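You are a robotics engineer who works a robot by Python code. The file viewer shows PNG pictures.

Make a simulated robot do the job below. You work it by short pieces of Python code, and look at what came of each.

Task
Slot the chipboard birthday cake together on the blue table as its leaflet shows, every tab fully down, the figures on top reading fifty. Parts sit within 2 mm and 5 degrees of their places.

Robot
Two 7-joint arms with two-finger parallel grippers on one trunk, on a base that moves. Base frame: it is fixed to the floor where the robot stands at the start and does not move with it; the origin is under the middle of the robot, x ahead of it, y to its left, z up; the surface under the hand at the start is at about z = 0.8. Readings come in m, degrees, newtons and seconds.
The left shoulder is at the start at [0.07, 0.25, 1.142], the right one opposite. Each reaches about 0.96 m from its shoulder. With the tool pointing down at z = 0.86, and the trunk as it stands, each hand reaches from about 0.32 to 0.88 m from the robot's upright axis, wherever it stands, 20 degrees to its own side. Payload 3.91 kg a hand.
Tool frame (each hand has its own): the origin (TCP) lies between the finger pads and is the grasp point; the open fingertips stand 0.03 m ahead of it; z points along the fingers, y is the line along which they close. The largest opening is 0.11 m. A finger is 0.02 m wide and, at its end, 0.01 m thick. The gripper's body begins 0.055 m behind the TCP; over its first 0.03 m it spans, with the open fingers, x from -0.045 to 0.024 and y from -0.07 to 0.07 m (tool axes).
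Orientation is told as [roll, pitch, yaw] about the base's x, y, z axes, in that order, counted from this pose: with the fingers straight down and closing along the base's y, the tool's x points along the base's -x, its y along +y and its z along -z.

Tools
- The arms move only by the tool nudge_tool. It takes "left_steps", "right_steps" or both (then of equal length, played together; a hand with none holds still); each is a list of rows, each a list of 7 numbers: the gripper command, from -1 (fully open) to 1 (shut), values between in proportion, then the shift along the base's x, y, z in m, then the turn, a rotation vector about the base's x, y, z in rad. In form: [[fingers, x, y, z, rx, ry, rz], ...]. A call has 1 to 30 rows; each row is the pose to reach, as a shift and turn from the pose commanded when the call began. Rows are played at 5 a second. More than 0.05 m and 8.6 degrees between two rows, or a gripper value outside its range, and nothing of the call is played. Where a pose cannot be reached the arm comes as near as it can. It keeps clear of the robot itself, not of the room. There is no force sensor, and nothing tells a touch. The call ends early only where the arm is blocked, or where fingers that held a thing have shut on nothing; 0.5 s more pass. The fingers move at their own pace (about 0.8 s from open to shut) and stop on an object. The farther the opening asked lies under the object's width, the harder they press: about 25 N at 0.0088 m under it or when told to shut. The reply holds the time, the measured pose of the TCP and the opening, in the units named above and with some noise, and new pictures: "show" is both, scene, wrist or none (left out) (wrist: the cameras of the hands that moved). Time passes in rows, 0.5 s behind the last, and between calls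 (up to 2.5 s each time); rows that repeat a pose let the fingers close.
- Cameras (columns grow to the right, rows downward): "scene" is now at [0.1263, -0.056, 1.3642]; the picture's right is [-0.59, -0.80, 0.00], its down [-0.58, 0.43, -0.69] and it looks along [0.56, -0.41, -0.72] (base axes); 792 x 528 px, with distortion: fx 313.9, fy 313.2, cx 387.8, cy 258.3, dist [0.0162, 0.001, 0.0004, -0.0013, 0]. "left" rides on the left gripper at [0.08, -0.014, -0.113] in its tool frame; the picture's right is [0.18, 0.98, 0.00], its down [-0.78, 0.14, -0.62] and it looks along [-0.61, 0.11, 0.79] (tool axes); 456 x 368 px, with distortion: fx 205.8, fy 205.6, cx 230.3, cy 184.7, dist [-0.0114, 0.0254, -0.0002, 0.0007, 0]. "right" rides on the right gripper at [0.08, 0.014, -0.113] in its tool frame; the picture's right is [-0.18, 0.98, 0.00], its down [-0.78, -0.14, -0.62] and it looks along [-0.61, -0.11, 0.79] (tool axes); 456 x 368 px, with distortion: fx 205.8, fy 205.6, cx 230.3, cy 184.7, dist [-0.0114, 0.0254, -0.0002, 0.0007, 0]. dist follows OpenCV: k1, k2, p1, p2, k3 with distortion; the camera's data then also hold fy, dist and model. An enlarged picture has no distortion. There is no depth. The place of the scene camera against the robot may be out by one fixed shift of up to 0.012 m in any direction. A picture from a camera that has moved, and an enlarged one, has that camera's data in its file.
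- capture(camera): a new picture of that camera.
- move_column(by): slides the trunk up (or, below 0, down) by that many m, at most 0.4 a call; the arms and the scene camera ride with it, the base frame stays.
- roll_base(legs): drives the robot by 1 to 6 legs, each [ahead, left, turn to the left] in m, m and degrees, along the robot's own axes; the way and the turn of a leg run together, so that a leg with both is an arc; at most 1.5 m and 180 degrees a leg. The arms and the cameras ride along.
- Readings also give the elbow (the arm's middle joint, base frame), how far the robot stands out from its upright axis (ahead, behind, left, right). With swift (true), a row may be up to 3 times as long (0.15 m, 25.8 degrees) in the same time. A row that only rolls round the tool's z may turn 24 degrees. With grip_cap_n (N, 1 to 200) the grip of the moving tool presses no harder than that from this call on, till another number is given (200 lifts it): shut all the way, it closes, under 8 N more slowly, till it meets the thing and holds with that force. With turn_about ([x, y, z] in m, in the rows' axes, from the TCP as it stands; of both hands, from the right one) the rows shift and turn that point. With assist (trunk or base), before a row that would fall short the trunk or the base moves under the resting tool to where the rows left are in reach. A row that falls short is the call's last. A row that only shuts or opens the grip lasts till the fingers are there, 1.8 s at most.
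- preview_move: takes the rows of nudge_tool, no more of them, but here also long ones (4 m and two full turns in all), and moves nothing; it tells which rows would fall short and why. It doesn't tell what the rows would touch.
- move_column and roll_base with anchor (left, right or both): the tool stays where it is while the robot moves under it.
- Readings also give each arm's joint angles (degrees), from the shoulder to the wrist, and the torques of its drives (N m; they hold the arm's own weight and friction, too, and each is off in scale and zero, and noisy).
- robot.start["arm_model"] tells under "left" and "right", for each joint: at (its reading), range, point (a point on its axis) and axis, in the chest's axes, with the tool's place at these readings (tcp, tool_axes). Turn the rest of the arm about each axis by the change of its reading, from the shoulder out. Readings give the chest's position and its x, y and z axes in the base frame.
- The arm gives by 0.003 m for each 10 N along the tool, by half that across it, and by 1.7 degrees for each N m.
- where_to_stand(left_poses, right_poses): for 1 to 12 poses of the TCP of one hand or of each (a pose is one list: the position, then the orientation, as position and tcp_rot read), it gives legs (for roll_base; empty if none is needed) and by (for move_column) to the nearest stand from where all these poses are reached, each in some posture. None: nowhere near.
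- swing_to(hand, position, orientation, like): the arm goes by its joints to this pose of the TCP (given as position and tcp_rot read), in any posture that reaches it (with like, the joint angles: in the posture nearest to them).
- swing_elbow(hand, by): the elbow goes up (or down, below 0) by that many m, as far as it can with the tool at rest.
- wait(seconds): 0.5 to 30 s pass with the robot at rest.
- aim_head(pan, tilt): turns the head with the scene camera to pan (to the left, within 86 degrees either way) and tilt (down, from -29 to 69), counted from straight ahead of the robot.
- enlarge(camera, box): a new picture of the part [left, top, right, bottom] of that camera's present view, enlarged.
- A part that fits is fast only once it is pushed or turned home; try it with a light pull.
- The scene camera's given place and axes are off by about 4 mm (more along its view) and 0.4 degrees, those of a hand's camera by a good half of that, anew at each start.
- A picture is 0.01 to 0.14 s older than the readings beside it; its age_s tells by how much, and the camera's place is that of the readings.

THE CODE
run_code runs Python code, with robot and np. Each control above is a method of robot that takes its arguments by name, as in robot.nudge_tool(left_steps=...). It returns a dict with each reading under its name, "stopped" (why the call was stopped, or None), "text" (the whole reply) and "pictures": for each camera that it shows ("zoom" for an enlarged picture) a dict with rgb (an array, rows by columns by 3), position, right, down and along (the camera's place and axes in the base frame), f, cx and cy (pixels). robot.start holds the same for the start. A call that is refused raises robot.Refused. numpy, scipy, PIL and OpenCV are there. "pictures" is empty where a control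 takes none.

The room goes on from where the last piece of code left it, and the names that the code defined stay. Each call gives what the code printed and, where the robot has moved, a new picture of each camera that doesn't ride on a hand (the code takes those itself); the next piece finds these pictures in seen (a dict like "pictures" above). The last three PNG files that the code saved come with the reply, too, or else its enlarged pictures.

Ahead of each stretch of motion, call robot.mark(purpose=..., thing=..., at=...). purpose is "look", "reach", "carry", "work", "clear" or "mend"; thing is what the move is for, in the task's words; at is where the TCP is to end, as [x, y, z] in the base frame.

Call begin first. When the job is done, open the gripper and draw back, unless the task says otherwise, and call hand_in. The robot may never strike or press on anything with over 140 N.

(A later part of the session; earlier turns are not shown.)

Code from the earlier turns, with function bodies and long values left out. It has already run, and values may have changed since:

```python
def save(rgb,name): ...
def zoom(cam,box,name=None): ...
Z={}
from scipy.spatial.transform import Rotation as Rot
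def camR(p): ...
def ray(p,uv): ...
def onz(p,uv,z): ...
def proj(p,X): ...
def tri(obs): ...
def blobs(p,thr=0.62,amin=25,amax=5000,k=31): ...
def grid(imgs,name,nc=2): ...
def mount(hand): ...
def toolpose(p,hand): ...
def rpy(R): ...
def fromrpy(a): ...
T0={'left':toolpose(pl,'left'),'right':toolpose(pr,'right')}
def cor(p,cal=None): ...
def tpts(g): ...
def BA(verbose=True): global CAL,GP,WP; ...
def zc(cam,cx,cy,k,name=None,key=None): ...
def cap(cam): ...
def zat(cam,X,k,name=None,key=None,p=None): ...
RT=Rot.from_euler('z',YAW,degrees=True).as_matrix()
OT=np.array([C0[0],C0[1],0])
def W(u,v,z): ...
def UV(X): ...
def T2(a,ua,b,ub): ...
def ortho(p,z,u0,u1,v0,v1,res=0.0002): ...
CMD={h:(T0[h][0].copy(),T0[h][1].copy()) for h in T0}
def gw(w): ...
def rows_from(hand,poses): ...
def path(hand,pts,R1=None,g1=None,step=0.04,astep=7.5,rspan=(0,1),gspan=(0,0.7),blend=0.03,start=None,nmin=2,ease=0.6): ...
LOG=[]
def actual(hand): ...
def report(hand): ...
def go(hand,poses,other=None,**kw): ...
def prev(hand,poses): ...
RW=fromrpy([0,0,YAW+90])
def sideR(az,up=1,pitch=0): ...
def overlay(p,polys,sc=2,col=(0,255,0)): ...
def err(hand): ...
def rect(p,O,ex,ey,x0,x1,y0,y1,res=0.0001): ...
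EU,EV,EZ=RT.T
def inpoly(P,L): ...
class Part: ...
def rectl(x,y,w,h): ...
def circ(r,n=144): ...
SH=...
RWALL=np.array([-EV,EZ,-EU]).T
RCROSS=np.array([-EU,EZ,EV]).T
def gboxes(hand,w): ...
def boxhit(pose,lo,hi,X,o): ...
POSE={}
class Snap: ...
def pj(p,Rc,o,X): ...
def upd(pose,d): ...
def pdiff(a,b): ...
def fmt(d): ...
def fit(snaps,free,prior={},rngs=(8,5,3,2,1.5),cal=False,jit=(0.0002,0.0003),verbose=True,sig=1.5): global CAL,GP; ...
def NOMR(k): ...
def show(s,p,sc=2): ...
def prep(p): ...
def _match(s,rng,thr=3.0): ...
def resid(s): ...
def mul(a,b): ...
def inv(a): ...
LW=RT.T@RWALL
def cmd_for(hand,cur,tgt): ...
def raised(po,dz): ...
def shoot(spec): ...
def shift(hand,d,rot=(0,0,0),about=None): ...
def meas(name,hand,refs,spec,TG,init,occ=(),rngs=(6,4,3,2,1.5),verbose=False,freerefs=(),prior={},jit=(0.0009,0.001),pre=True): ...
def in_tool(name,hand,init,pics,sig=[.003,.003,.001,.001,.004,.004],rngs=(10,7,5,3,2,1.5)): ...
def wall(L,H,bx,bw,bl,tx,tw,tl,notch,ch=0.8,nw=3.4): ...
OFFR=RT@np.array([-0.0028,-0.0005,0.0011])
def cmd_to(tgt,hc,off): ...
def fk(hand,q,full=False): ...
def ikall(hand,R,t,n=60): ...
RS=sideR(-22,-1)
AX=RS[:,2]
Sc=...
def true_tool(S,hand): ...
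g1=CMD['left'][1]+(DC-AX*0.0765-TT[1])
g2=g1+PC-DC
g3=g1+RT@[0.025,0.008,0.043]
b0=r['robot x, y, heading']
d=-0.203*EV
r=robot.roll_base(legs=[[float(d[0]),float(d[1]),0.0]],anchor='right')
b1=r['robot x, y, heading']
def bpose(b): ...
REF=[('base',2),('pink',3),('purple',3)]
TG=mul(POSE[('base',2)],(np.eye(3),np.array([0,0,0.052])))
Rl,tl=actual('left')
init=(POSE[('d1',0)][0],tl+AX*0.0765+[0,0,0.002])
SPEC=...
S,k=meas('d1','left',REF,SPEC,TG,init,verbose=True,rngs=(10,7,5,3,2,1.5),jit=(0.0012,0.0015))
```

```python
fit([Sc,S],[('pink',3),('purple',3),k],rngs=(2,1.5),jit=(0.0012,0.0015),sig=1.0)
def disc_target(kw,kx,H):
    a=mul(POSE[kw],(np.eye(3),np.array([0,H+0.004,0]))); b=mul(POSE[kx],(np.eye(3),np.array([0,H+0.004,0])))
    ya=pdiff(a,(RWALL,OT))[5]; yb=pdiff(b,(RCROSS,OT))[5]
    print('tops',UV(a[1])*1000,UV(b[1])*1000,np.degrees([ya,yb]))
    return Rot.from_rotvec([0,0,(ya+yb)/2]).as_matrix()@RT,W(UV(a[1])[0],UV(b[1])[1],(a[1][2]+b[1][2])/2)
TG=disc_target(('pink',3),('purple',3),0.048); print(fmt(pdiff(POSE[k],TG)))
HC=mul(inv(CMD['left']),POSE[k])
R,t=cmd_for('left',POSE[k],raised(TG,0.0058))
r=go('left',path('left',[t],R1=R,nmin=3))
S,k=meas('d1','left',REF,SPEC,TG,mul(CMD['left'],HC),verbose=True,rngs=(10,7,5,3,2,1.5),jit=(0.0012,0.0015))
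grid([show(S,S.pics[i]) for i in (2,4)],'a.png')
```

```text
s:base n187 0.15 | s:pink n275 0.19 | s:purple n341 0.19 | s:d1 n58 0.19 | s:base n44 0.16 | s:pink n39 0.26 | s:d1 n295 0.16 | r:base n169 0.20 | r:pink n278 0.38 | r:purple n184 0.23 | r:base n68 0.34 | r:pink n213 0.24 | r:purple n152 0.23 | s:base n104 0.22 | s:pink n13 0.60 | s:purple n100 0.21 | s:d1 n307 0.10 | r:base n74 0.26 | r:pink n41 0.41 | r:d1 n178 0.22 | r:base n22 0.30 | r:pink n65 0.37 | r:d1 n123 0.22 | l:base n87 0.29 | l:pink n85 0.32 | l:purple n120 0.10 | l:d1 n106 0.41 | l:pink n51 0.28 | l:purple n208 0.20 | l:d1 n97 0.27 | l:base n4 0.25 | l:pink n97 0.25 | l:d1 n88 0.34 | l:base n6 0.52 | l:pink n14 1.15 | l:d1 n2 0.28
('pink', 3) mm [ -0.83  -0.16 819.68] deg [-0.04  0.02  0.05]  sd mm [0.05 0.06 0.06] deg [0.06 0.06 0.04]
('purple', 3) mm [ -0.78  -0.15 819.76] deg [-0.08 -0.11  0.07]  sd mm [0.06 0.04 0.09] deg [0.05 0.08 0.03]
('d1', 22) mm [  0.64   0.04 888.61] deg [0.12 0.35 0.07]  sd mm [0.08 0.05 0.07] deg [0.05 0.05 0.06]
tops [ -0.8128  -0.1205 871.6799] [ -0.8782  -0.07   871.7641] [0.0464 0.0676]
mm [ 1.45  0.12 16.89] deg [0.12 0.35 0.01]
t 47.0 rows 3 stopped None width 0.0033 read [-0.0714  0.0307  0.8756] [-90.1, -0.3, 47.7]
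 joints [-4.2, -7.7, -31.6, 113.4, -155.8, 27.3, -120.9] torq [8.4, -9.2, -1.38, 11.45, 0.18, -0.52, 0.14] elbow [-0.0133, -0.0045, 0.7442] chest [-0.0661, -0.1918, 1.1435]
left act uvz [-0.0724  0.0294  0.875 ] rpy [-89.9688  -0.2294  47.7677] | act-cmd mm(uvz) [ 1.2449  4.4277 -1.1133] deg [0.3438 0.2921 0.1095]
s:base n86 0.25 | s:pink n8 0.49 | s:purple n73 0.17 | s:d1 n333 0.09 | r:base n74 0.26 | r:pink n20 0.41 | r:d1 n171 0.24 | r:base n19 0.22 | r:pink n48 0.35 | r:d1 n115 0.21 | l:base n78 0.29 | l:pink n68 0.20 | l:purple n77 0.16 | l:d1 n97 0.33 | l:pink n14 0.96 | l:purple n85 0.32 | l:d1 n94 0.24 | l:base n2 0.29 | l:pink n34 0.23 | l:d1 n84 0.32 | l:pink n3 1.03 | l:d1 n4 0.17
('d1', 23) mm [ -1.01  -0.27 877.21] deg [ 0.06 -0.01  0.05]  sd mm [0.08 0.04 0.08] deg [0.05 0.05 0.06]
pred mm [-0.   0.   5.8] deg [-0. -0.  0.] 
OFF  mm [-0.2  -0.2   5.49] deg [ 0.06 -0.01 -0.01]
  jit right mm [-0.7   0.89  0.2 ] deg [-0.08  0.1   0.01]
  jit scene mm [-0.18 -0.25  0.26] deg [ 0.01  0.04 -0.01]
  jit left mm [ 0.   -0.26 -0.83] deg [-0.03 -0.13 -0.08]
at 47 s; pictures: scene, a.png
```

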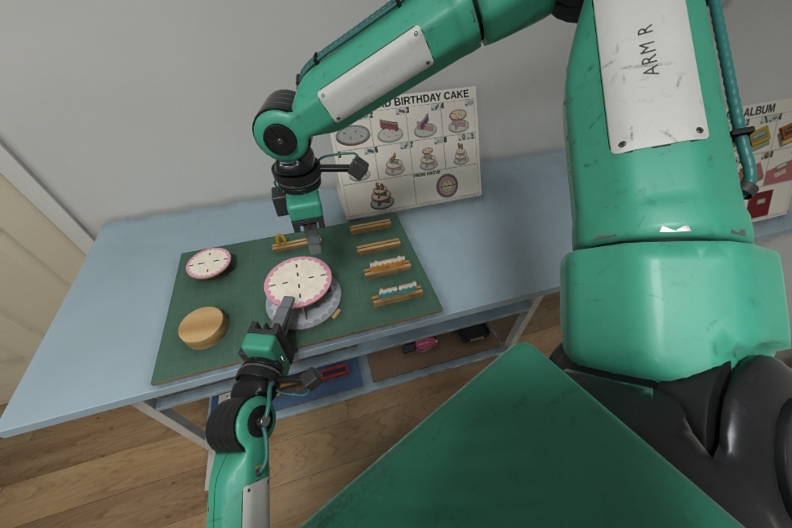

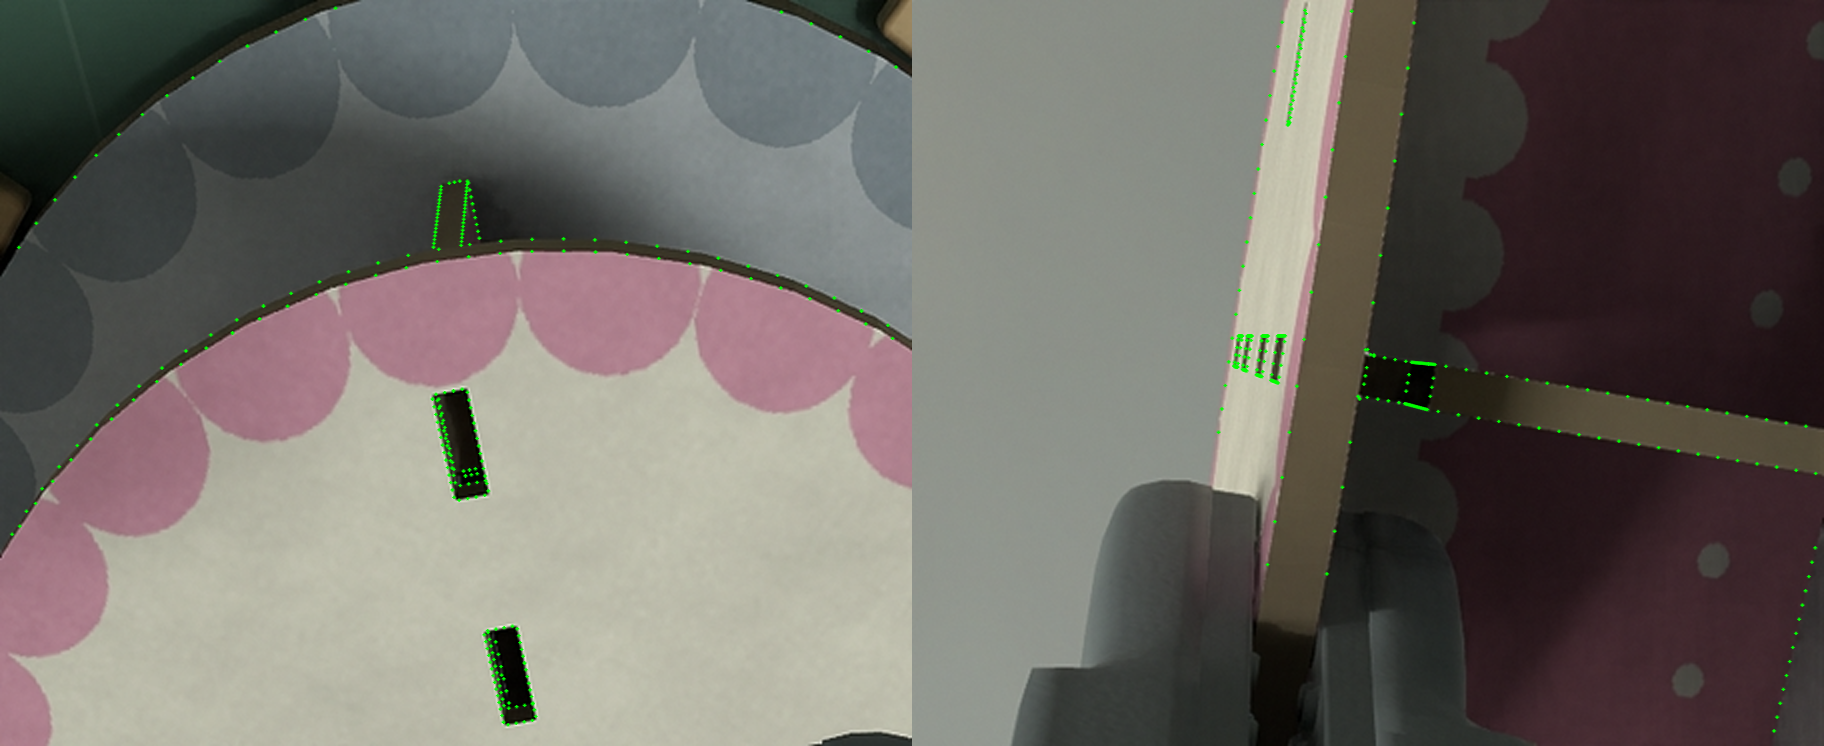

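```python
HC=mul(inv(CMD['left']),POSE[k])
robot.mark(purpose='work',thing='big disc',at=list(map(float,W(-0.0715,0.029,0.8697))))
r=go('left',[(*shift('left',[0.22,0.22,-z]),1.0) for z in (0.7,2.0,4.0,6.0)])
S,k=meas('d1','left',REF,SPEC,TG,raised(TG,0.001),verbose=True,rngs=(10,7,5,3,2,1.5),jit=(0.0012,0.0015))
grid([overlay(S.pics[i],[]) for i in (2,4)],'a.png'); save(overlay(S.pics[0],[]),'b.png')
```

```text
t 48.0 rows 4 stopped None width 0.0033 read [-0.071   0.0302  0.8701] [-90.1, -0.3, 47.6]
 joints [-4.2, -7.1, -31.8, 112.8, -155.3, 26.4, -120.9] torq [8.4, -8.77, -1.54, 11.01, 0.21, -0.62, 0.11] elbow [-0.0133, -0.0001, 0.7476] chest [-0.0661, -0.1918, 1.1435]
left act uvz [-0.0731  0.0304  0.8701] rpy [-90.0732  -0.1484  47.6435] | act-cmd mm(uvz) [ 0.31    5.1903 -0.0206] deg [ 0.2298  0.2256 -0.0151]
s:base n84 0.24 | s:pink n6 0.10 | s:purple n68 0.16 | s:d1 n265 0.11 | r:base n75 0.26 | r:pink n8 0.33 | r:d1 n141 0.20 | r:base n19 0.12 | r:pink n38 0.42 | r:d1 n99 0.21 | l:base n80 0.33 | l:pink n62 0.27 | l:purple n61 0.12 | l:d1 n104 0.36 | l:pink n9 0.54 | l:purple n39 0.30 | l:d1 n61 0.36 | l:base n2 0.09 | l:pink n30 0.42 | l:d1 n87 0.38 | l:d1 n4 0.18
('d1', 24) mm [ -0.67  -0.14 871.92] deg [ 0.06 -0.02  0.02]  sd mm [0.08 0.04 0.09] deg [0.05 0.06 0.09]
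pred mm [0. 0. 1.] deg [0. 0. 0.] 
OFF  mm [ 0.14 -0.07  0.19] deg [ 0.06 -0.02 -0.04]
  jit right mm [-0.52  1.16  0.29] deg [-0.05  0.07  0.02]
  jit scene mm [-0.18 -0.09  0.07] deg [ 0.02  0.04 -0.03]
  jit left mm [ 0.49 -1.65  0.07] deg [-0.16 -0.14  0.02]
at 48 s; pictures: scene, a.png, b.png
```

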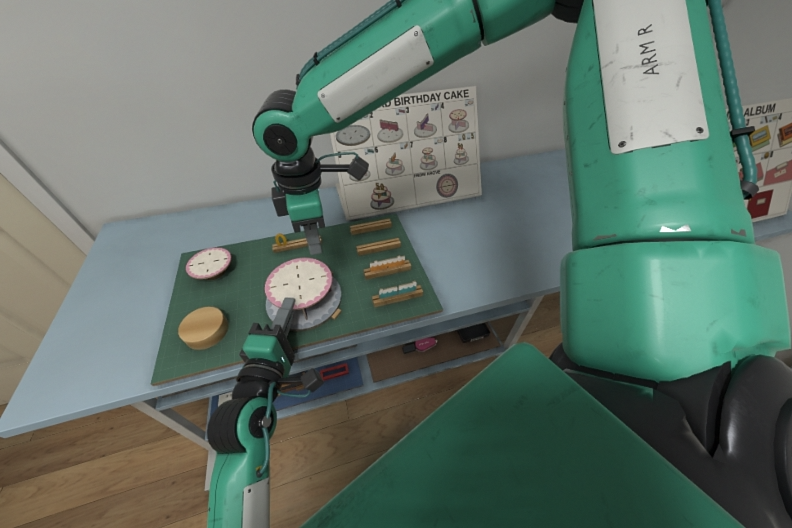

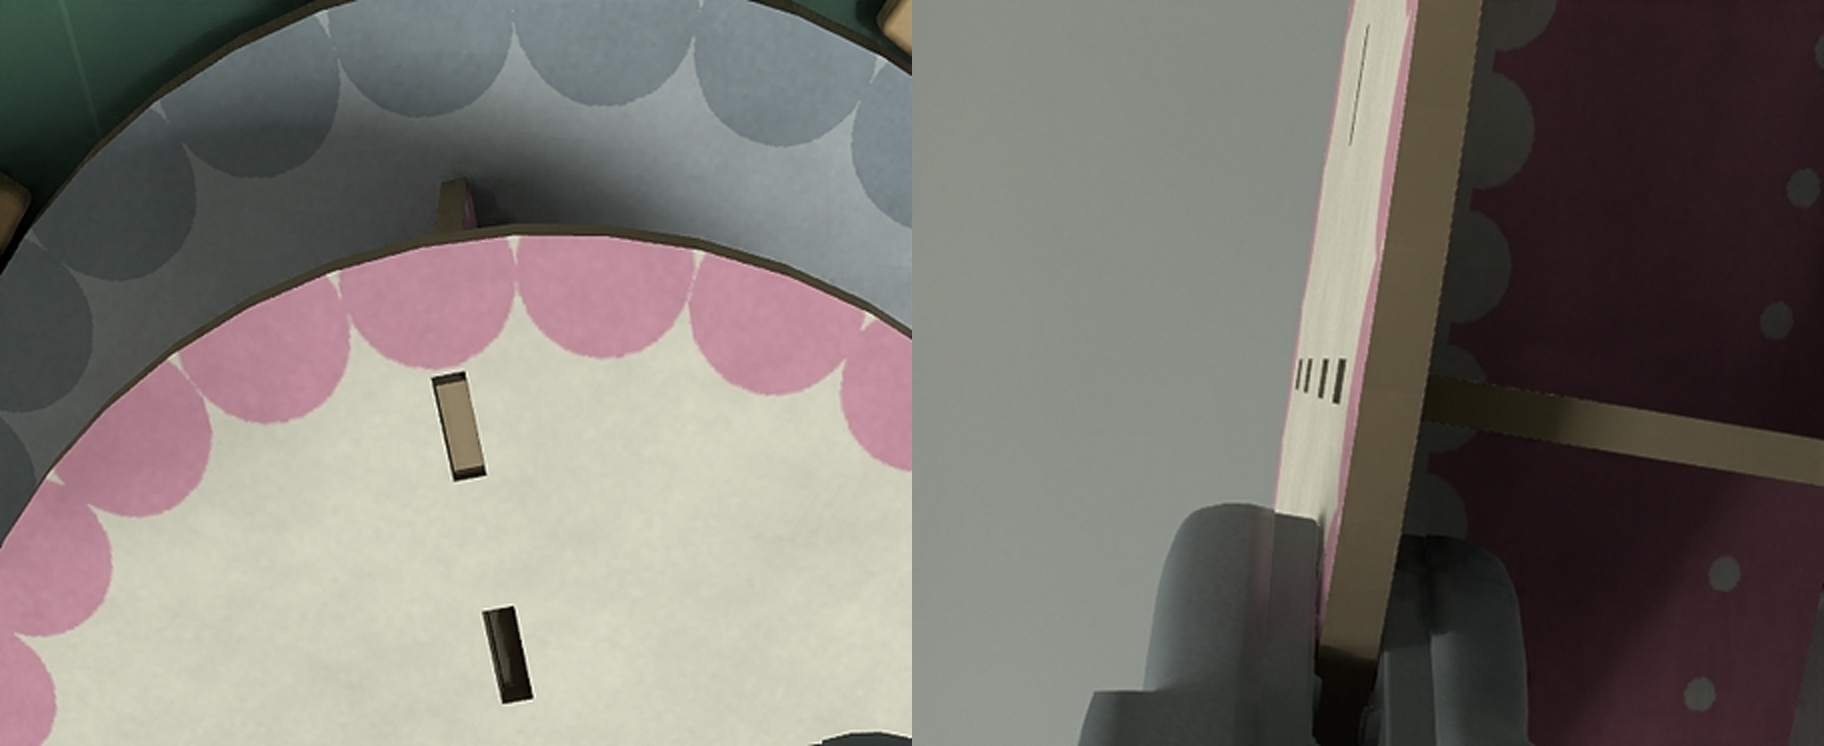

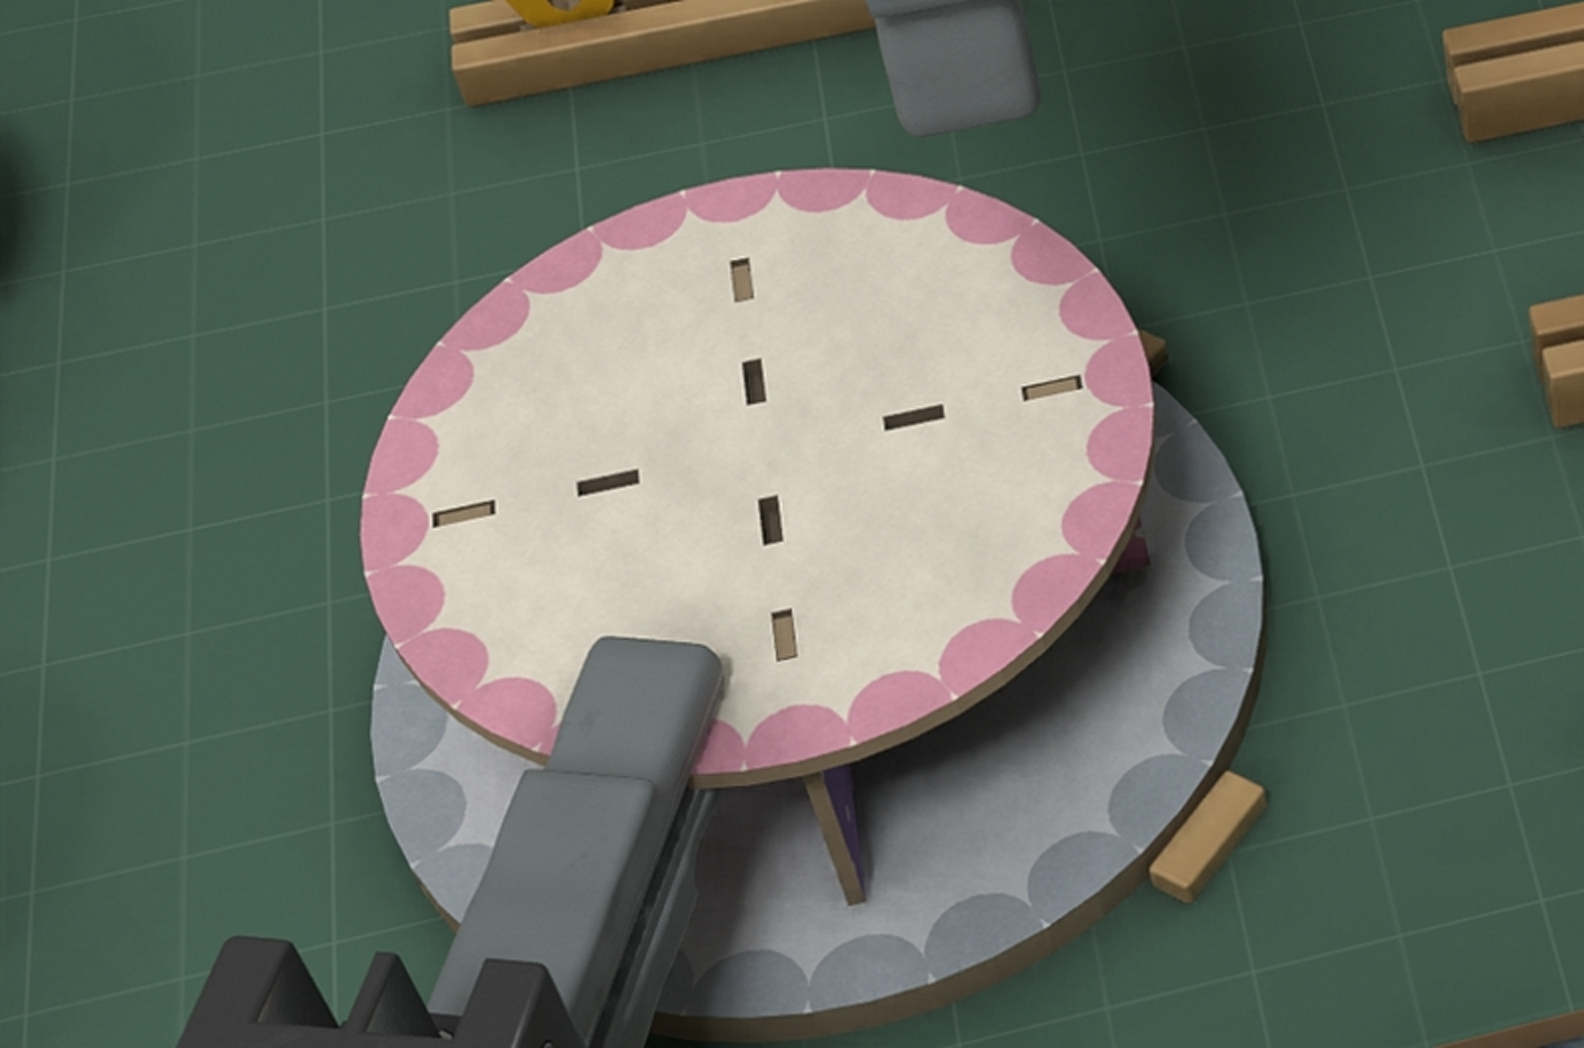

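```python
POSE[('d1',1)]=POSE[k]
z=zat('scene',W(-0.02,-0.195,0.84),6,None,'s_small2')
a=rect(z,W(-0.056,-0.195,0.815),-EV,EZ,-0.05,0.05,0.0,0.05); b=rect(z,W(0.024,-0.195,0.815),-EV,EZ,-0.05,0.05,0.0,0.05)
grid([a,b],'a.png',1)
for uv in [(386.18,203.3),(398.21,292.27),(481.4,229.22),(300.98,264.48),(431.63,238.93),(351.92,254.5)]: print(UV(onz(cor(Z['s_d2']),uv,0.8456)))
c=UV(onz(cor(Z['s_d2']),(391.8,246.7),0.8456))
save(ortho(Z['s_d2'],0.8456,c[0]-.05,c[0]+.05,c[1]-.05,c[1]+.05,0.0001),'b.png')
print('teal L',T2('s_small',(385,309),'r_te',(403,590-373)),'R',T2('s_small',(586,262),'r_te',(85,526-373)))
```

```text
[0.166  0.1951 0.8456]
[0.1119 0.195  0.8456]
[0.1391 0.159  0.8456]
[0.1389 0.2312 0.8456]
[0.139  0.1791 0.8456]
[0.139  0.2111 0.8456]
teal L (array([-0.0566, -0.154 ,  0.8546]), [0.19, 0.19]) R (array([-0.0563, -0.2364,  0.8547]), [0.45, 0.45])
at 48 s; pictures: a.png, b.png
```

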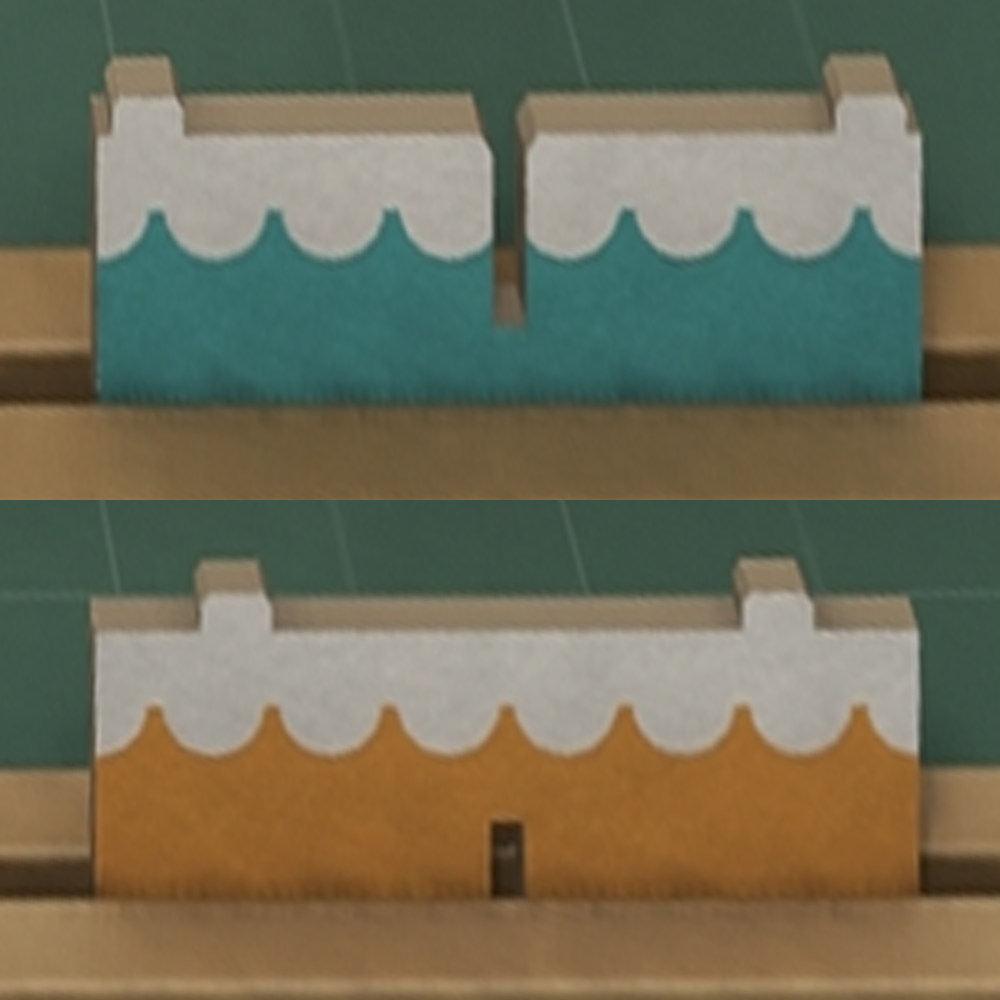

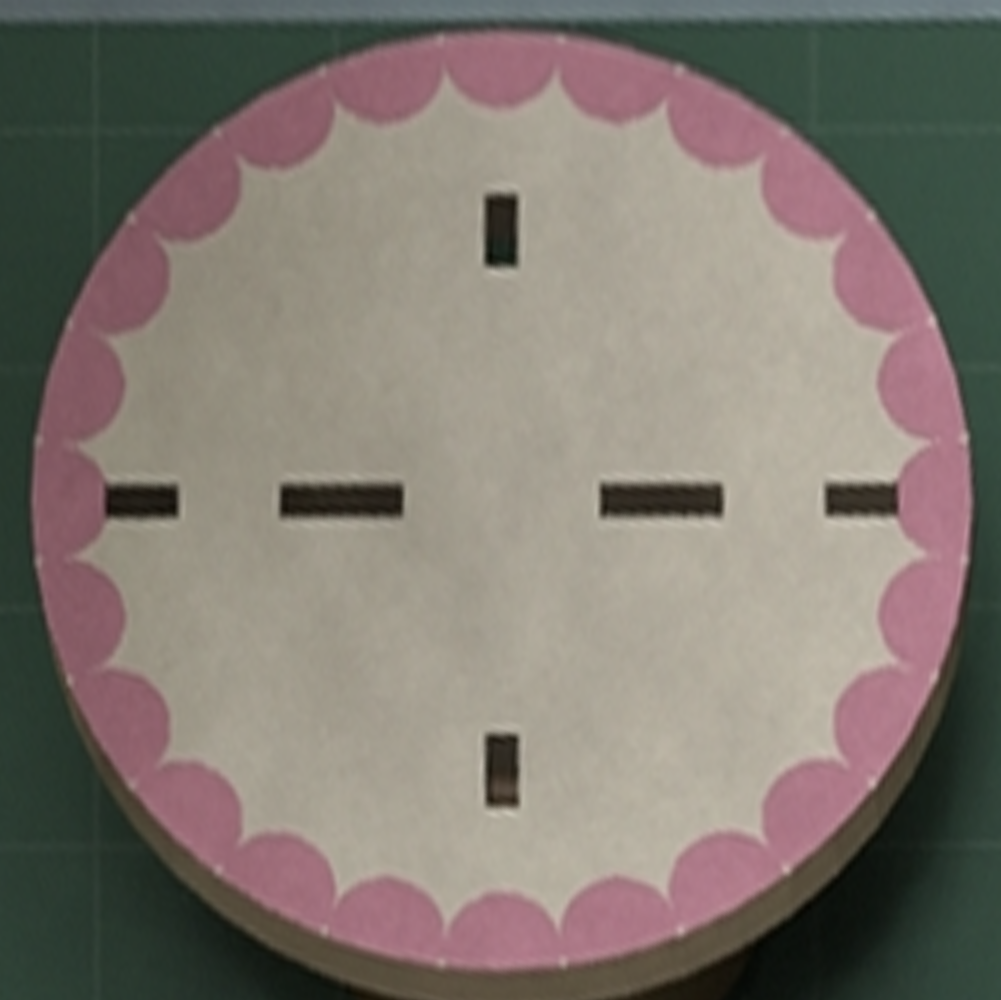

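```python
SH['teal']=wall(82,38,26,10,3.8,36,7,3.8,'t'); SH['orange']=wall(82,38,16,10,3.8,27,7,3.8,'b')
SH['d2']=Part([circ(47,96)]+[rectl(0,y,3.4,7.4) for y in (36,-36)]+[rectl(0,y,3.4,12.4) for y in (16,-16)]+[rectl(x,0,7.4,3.4) for x in (27,-27)],-4,0)
POSE[('teal',0)]=(RWALL,W(-0.0552,-0.1952,0.816)); POSE[('orange',0)]=(RWALL,W(0.0245,-0.1952,0.816)); POSE[('d2',0)]=(RT,W(0.139,0.1951,0.8456))
ks=[('teal',0),('orange',0),('d2',0)]
Sa=Snap([Z['s_small'],Z['r_te'],Z['r_or'],Z['s_d2'],Z['s_base'],Z['r_base']],ks+[('base',0)],tools=T0,widths={'left':.11,'right':.11})
Sb=Snap([Z['s_small2'],zat('scene',W(0.139,0.195,0.845),6),S.pics[0]],ks+[('base',2),('d1',1)],occ=REF[1:])
RACKS=[((RT,W(u,-0.195,0)),(-0.011,-0.052,0.81),(0.011,0.052,0.829)) for u in (-0.0555,0.0245)]
Sa.boxes=RACKS; Sb.boxes=RACKS
fit([Sa,Sb],ks,prior={k:(POSE[k],[.003,.003,.003,.002,.004,.005]) for k in ks},rngs=(5,3,2,1.5),jit=(0.0007,0.001),sig=1.0)
print('rack corner',T2('s_small',(341,376),'r_te',(438,551-373)))
R,t=CMD['left']
robot.mark(purpose='clear',thing='big disc',at=list(map(float,t-AX*0.08+EV*0.015+[0,0,0.035])))
r=go('left',[(R,t,gw(0.018))])
te=POSE[('teal',0)][1]; g=np.array([te[0],te[1],0.863])-OFFR
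robot.mark(purpose='reach',thing='teal wall',at=list(map(float,g)))
pr_=path('right',[g+[0,0,0.085],g+[0,0,0.032]],blend=0.05,ease=0.7)
pl_=path('left',[t-AX*0.05,t-AX*0.08+EV*0.015+[0,0,0.035]],blend=0.018,nmin=len(pr_))
print(len(pl_),len(pr_),robot.preview_move(left_steps=rows_from('left',pl_),right_steps=rows_from('right',pr_))['text'])
r=go('right',pr_,other=pl_)
a=zc('right',228,112,3.0)
Sp,kk=in_tool('teal','right',POSE[('teal',0)],[a],rngs=(14,10,7,5,3,2,1.5))
d=(POSE[kk][1]+POSE[kk][0]@[0,0.030,0]-Sp.tools['right'][1])@RT; print('wall - tcp',d*1000)
grid([show(Sp,a),overlay(cap('left'),[])],'a.png')
```

```text
s:teal n181 0.16 | s:orange n184 0.11 | s:base n96 0.13 | r:teal n212 0.25 | r:orange n204 0.17 | s:d2 n242 0.11 | s:base n25 0.25 | s:orange n69 0.15 | s:base n296 0.22 | r:base n246 0.28 | s:teal n146 0.14 | s:orange n159 0.12 | s:base n37 0.40 | s:d1 n31 0.13 | s:d2 n262 0.09 | s:base n6 0.38 | s:d1 n64 0.13 | s:base n85 0.15 | s:d1 n363 0.26
('teal', 0) mm [ -55.62 -195.69  815.69] deg [-0.05  0.06  0.08]  sd mm [0.14 0.08 0.15] deg [0.08 0.14 0.05]
('orange', 0) mm [  24.52 -195.58  815.67] deg [-0.03 -0.08  0.08]  sd mm [0.15 0.08 0.16] deg [0.08 0.18 0.06]
('d2', 0) mm [139.11 194.81 845.26] deg [-0.03  0.05  0.08]  sd mm [0.34 0.12 0.31] deg [0.07 0.08 0.1 ]
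rack corner (array([-0.0638, -0.1395,  0.8276]), [1.65, 1.65])
t 48.6 rows 1 stopped None width 0.0182 read [-0.0708  0.03    0.8702] [-90.0, -0.3, 47.6]
 joints [-4.2, -7.2, -31.8, 112.8, -155.4, 26.5, -120.9] torq [8.59, -8.57, -0.93, 11.4, 0.28, -0.49, 0.12] elbow [-0.0151, 0.0006, 0.7462] chest [-0.0661, -0.1918, 1.1435]
left act uvz [-0.0729  0.0302  0.8701] rpy [-89.9924  -0.1411  47.6478] | act-cmd mm(uvz) [0.486  4.9598 0.0098] deg [ 0.2535  0.3032 -0.0107]
9 9 every row is in reach
t 50.8 rows 9 stopped None width 0.0245 read [-0.0546 -0.1944  0.8949] [0.1, -0.4, 69.5]
 joints [-47.2, 126.2, 26.5, 126.5, 95.4, -55.1, -12.2] torq [10.19, 7.48, 8.05, -1.25, -0.07, -0.02, -0.09] elbow [0.1908, -0.7558, 1.296] chest [-0.0671, -0.1911, 1.1434]
right act uvz [-0.0544 -0.1938  0.8941] rpy [ 0.022  -0.2231 69.4782] | act-cmd mm(uvz) [-1.619   1.4319  0.2068] deg [ 0.2231  0.0215 -0.2909]
r:teal n157 0.35
('teal', 25) mm [ -53.78 -194.61  815.7 ] deg [-0.04 -2.38 -0.12]  sd mm [0.08 0.25 0.87] deg [0.06 0.1  0.09]
wall - tcp [ -0.5827  -0.824  -48.4326]
at 51 s; pictures: scene, a.png
```

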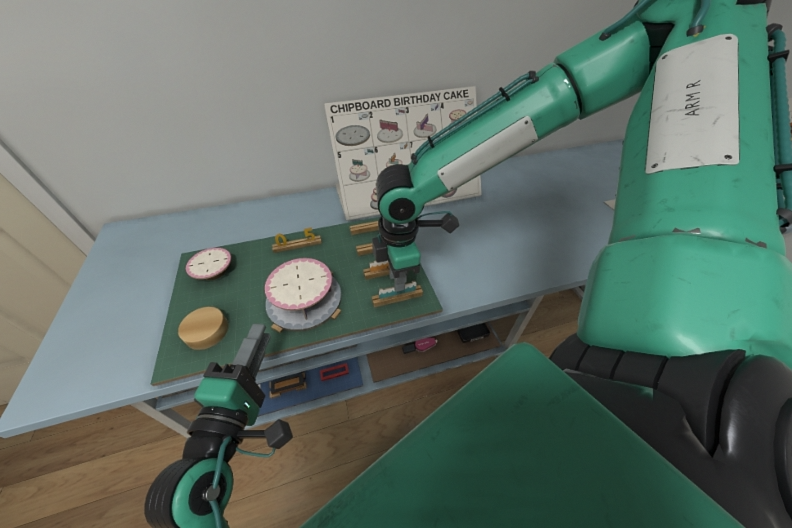

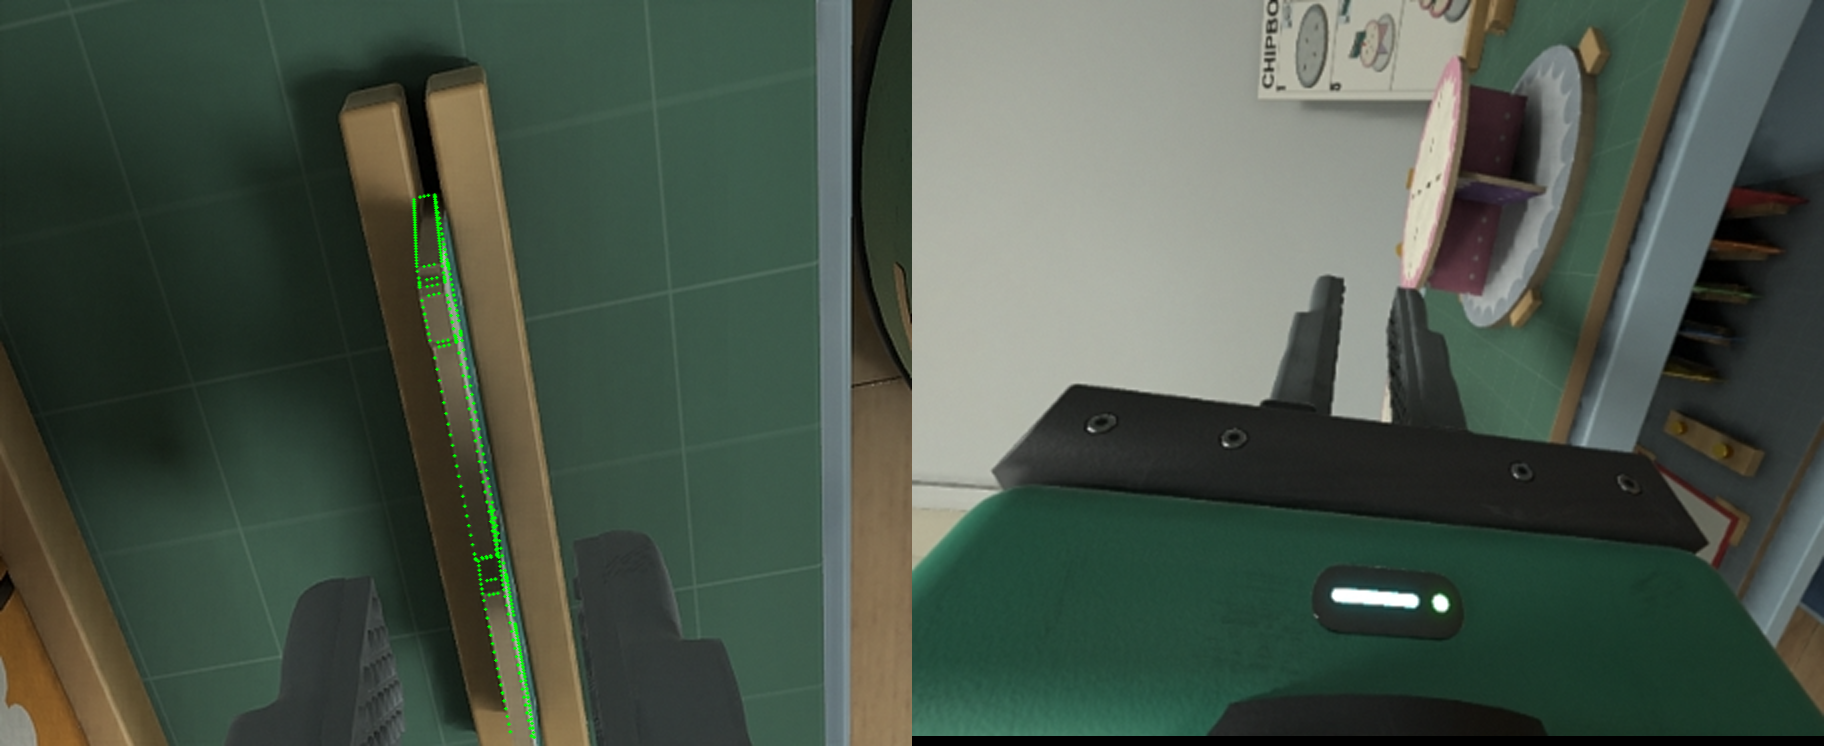

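```python
REF=[('base',2),('pink',3),('purple',3),('d1',1)]
Sc=Snap(shoot([('scene',W(0,0,0.85),6),('scene',W(0.139,0.195,0.845),6),('left',W(0,0,0.85),2.4),('left',W(-0.03,0,0.86),5)]),REF+[('d2',0)])
fit([Sc],[],rngs=(10,6,4),jit=(0.0009,0.001),sig=1.0,verbose=False)
fit([Sc],REF,prior={('base',2):(POSE[('base',2)],[3e-4,3e-4,1e-4,2e-4,2e-4,0.001])},rngs=(3,2,1.5),jit=(0.0009,0.001),sig=1.0)
CMD['right']=(Rot.from_rotvec(RT@np.radians([0.21,0.05,-0.29])).as_matrix()@CMD['right'][0],CMD['right'][1])
RW2=Rot.from_euler('z',0.08,degrees=True).as_matrix()@RW
R,t=shift('right',[-0.95,-1.0,-31.3])
pp=path('right',[t],R1=RW2,step=0.018); pp+=[(RW2,t,1.0)]
r=go('right',pp)
HC=mul(inv(CMD['right']),POSE[('teal',0)])
a=zc('right',228,105,3.0); b=zat('scene',W(-0.055,-0.195,0.85),6)
grid([a['rgb'],b['rgb']],'a.png')
```

```text
s:base n97 0.16 | s:pink n28 0.09 | s:purple n56 0.14 | s:d1 n273 0.10 | s:base n6 0.48 | s:pink n11 0.06 | s:d1 n38 0.11 | s:d2 n262 0.07 | l:base n111 0.16 | l:pink n89 0.14 | l:purple n64 0.12 | l:d1 n163 0.22 | l:base n11 0.39 | l:pink n45 0.17 | l:purple n67 0.13 | l:d1 n133 0.14
('base', 2) mm [ -0.75  -0.22 819.65] deg [-0.01  0.    0.09]  sd mm [0.18 0.13 0.09] deg [0.01 0.01 0.06]
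('pink', 3) mm [ -1.35  -0.15 819.71] deg [0.01 0.19 0.16]  sd mm [0.58 0.18 0.24] deg [0.19 0.49 0.23]
('purple', 3) mm [ -0.57  -0.83 819.03] deg [ 0.03  0.11 -0.67]  sd mm [0.37 2.2  0.3 ] deg [0.12 0.33 2.1 ]
('d1', 1) mm [ -0.75  -0.22 871.46] deg [-0.07 -0.    0.05]  sd mm [0.2  0.13 0.13] deg [0.05 0.04 0.1 ]
t 52.0 rows 3 stopped None width 0.0026 read [-0.0554 -0.1945  0.8621] [-0.2, -0.2, 70.0]
 joints [-51.6, 127.5, 25.6, 125.8, 90.9, -51.4, -9.8] torq [9.93, 6.68, 7.75, -0.86, 0.1, -0.05, -0.18] elbow [0.2038, -0.7485, 1.2814] chest [-0.0671, -0.1912, 1.1434]
right act uvz [-0.0576 -0.1949  0.8629] rpy [-0.2644 -0.1802 70.0737] | act-cmd mm(uvz) [-3.814   1.3337  0.3199] deg [ 0.1811 -0.2638  0.2241]
at 52 s; pictures: scene, a.png
```

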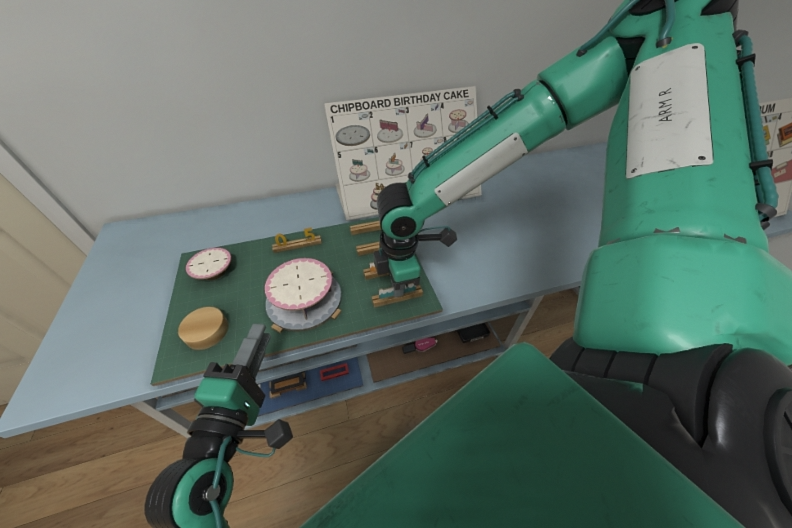

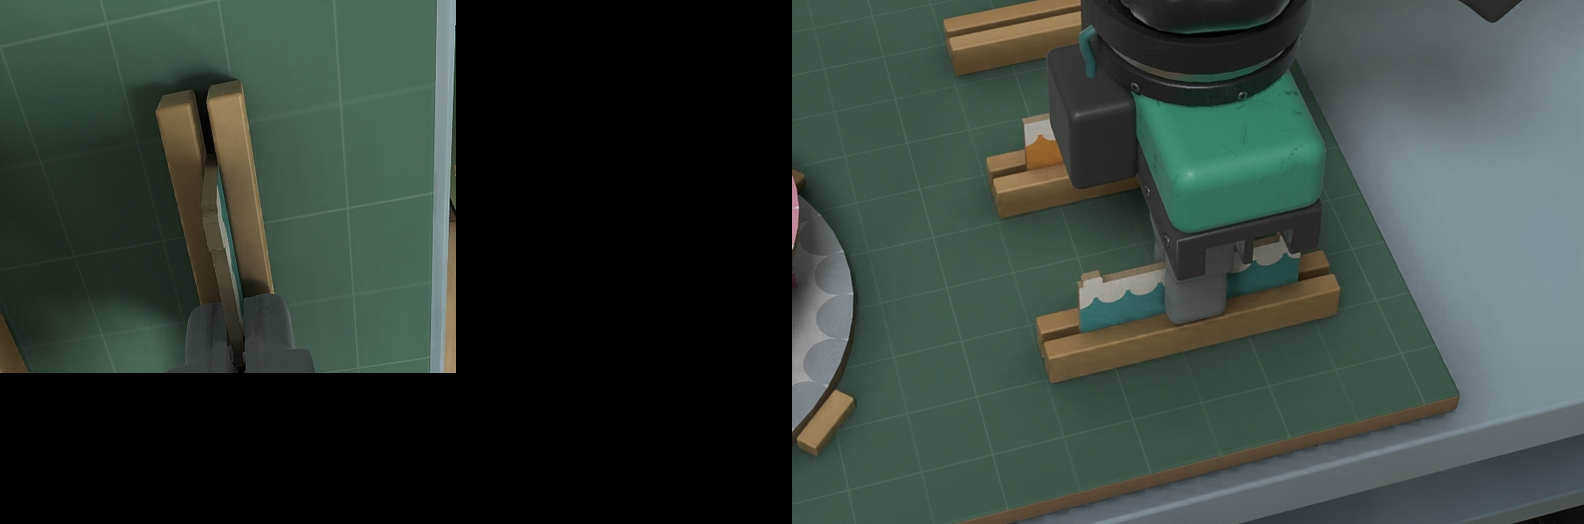

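```python
POSE[('pink',3)]=upd((RWALL,W(-0.00083,-0.00016,0.81968)),np.r_[0,0,0,np.radians([-0.04,0.02,0.05])])
POSE[('purple',3)]=upd((RCROSS,W(-0.00078,-0.00015,0.8197)),np.r_[0,0,0,np.radians([-0.05,0.0,0.07])])
POSE[('d1',1)]=upd((RT,W(-0.00075,-0.0002,0.8716)),np.r_[0,0,0,np.radians([-0.03,0.0,0.05])])
TG=mul(POSE[('d1',1)],(LW,np.zeros(3)))
R,t=mul(raised(TG,0.0068),inv(HC))
robot.mark(purpose='carry',thing='teal wall',at=list(map(float,t+OFFR-[0,0,0.0068])))
c=CMD['right'][1]
pp=path('right',[c+[0,0,0.088],t+[0,0,0.028],t],R1=R,rspan=(0.3,0.9),blend=[0.05,0.025],ease=0.8)
prev('right',pp)
r=go('right',pp)
SPEC=[('scene',W(0,0,0.865),6),('right',W(0,-0.015,0.872),2.2),('right',W(0,-0.03,0.89),6),('right',W(0,-0.01,0.872),4),('left',W(0,0,0.87),2.4),('left',W(0,-0.015,0.89),5),('left',W(0,0.02,0.89),6)]
S,k=meas('teal','right',REF,SPEC,TG,mul(CMD['right'],HC),verbose=True,rngs=(10,7,5,3,2,1.5))
grid([show(S,S.pics[i]) for i in (1,2,5,6)],'a.png'); save(show(S,S.pics[0]),'b.png')
```

```text
right hand would fall short: row 13, 14 (row 13: joint 1, 2 at its end (1 is at the shoulder); short by 0.006 m and 0.0 degrees; another posture of the arm reaches the last pose; with assist the robot looks for a place from which the rows are in reach)
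t 55.4 rows 14 stopped None width 0.0023 read [-0.0019 -0.0011  0.9358] [-0.2, -0.2, 70.0]
 joints [-66.2, 146.6, 56.7, 105.9, 104.6, -66.5, -6.2] torq [15.31, 1.77, 10.06, -2.28, -0.04, 0.06, -0.07] elbow [0.3195, -0.6467, 1.2693] chest [-0.0665, -0.1906, 1.1418]
right act uvz [-0.0032 -0.0015  0.9375] rpy [-0.1014 -0.1173 69.9947] | act-cmd mm(uvz) [-4.2917 -0.7898 12.1752] deg [ 0.1018 -0.0393  0.1739]
s:base n79 0.18 | s:pink n6 0.78 | s:purple n67 0.18 | s:d1 n216 0.15 | s:teal n62 0.87 | r:base n46 0.62 | r:pink n3 0.85 | r:d1 n149 0.14 | r:teal n124 0.44 | r:pink n3 1.12 | r:d1 n67 0.38 | r:teal n108 0.61 | r:pink n3 1.07 | r:purple n10 0.23 | r:d1 n65 0.16 | r:teal n128 0.48 | l:base n123 0.30 | l:pink n92 0.34 | l:purple n89 0.15 | l:d1 n143 0.25 | l:teal n86 0.83 | l:pink n12 0.58 | l:purple n34 0.29 | l:d1 n100 0.17 | l:teal n48 0.80 | l:pink n4 0.02 | l:purple n6 0.25 | l:d1 n127 0.16 | l:teal n46 0.79
('teal', 26) mm [ -0.78  -2.57 879.79] deg [-2.69  0.79 -1.21]  sd mm [0.06 0.08 0.06] deg [0.09 0.07 0.1 ]
pred mm [0.  0.  6.8] deg [ 0. -0.  0.] 
OFF  mm [-0.03 -2.37  8.19] deg [-2.66  0.78 -1.26]
  jit right mm [-1.53 -1.32  0.33] deg [-0.02  0.02  0.01]
  jit scene mm [ 0.19 -0.51 -0.02] deg [ 0.    0.01 -0.01]
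  jit left mm [ 0.6  -1.65 -1.27] deg [-0.07  0.03  0.04]
at 55 s; pictures: scene, a.png, b.png
```

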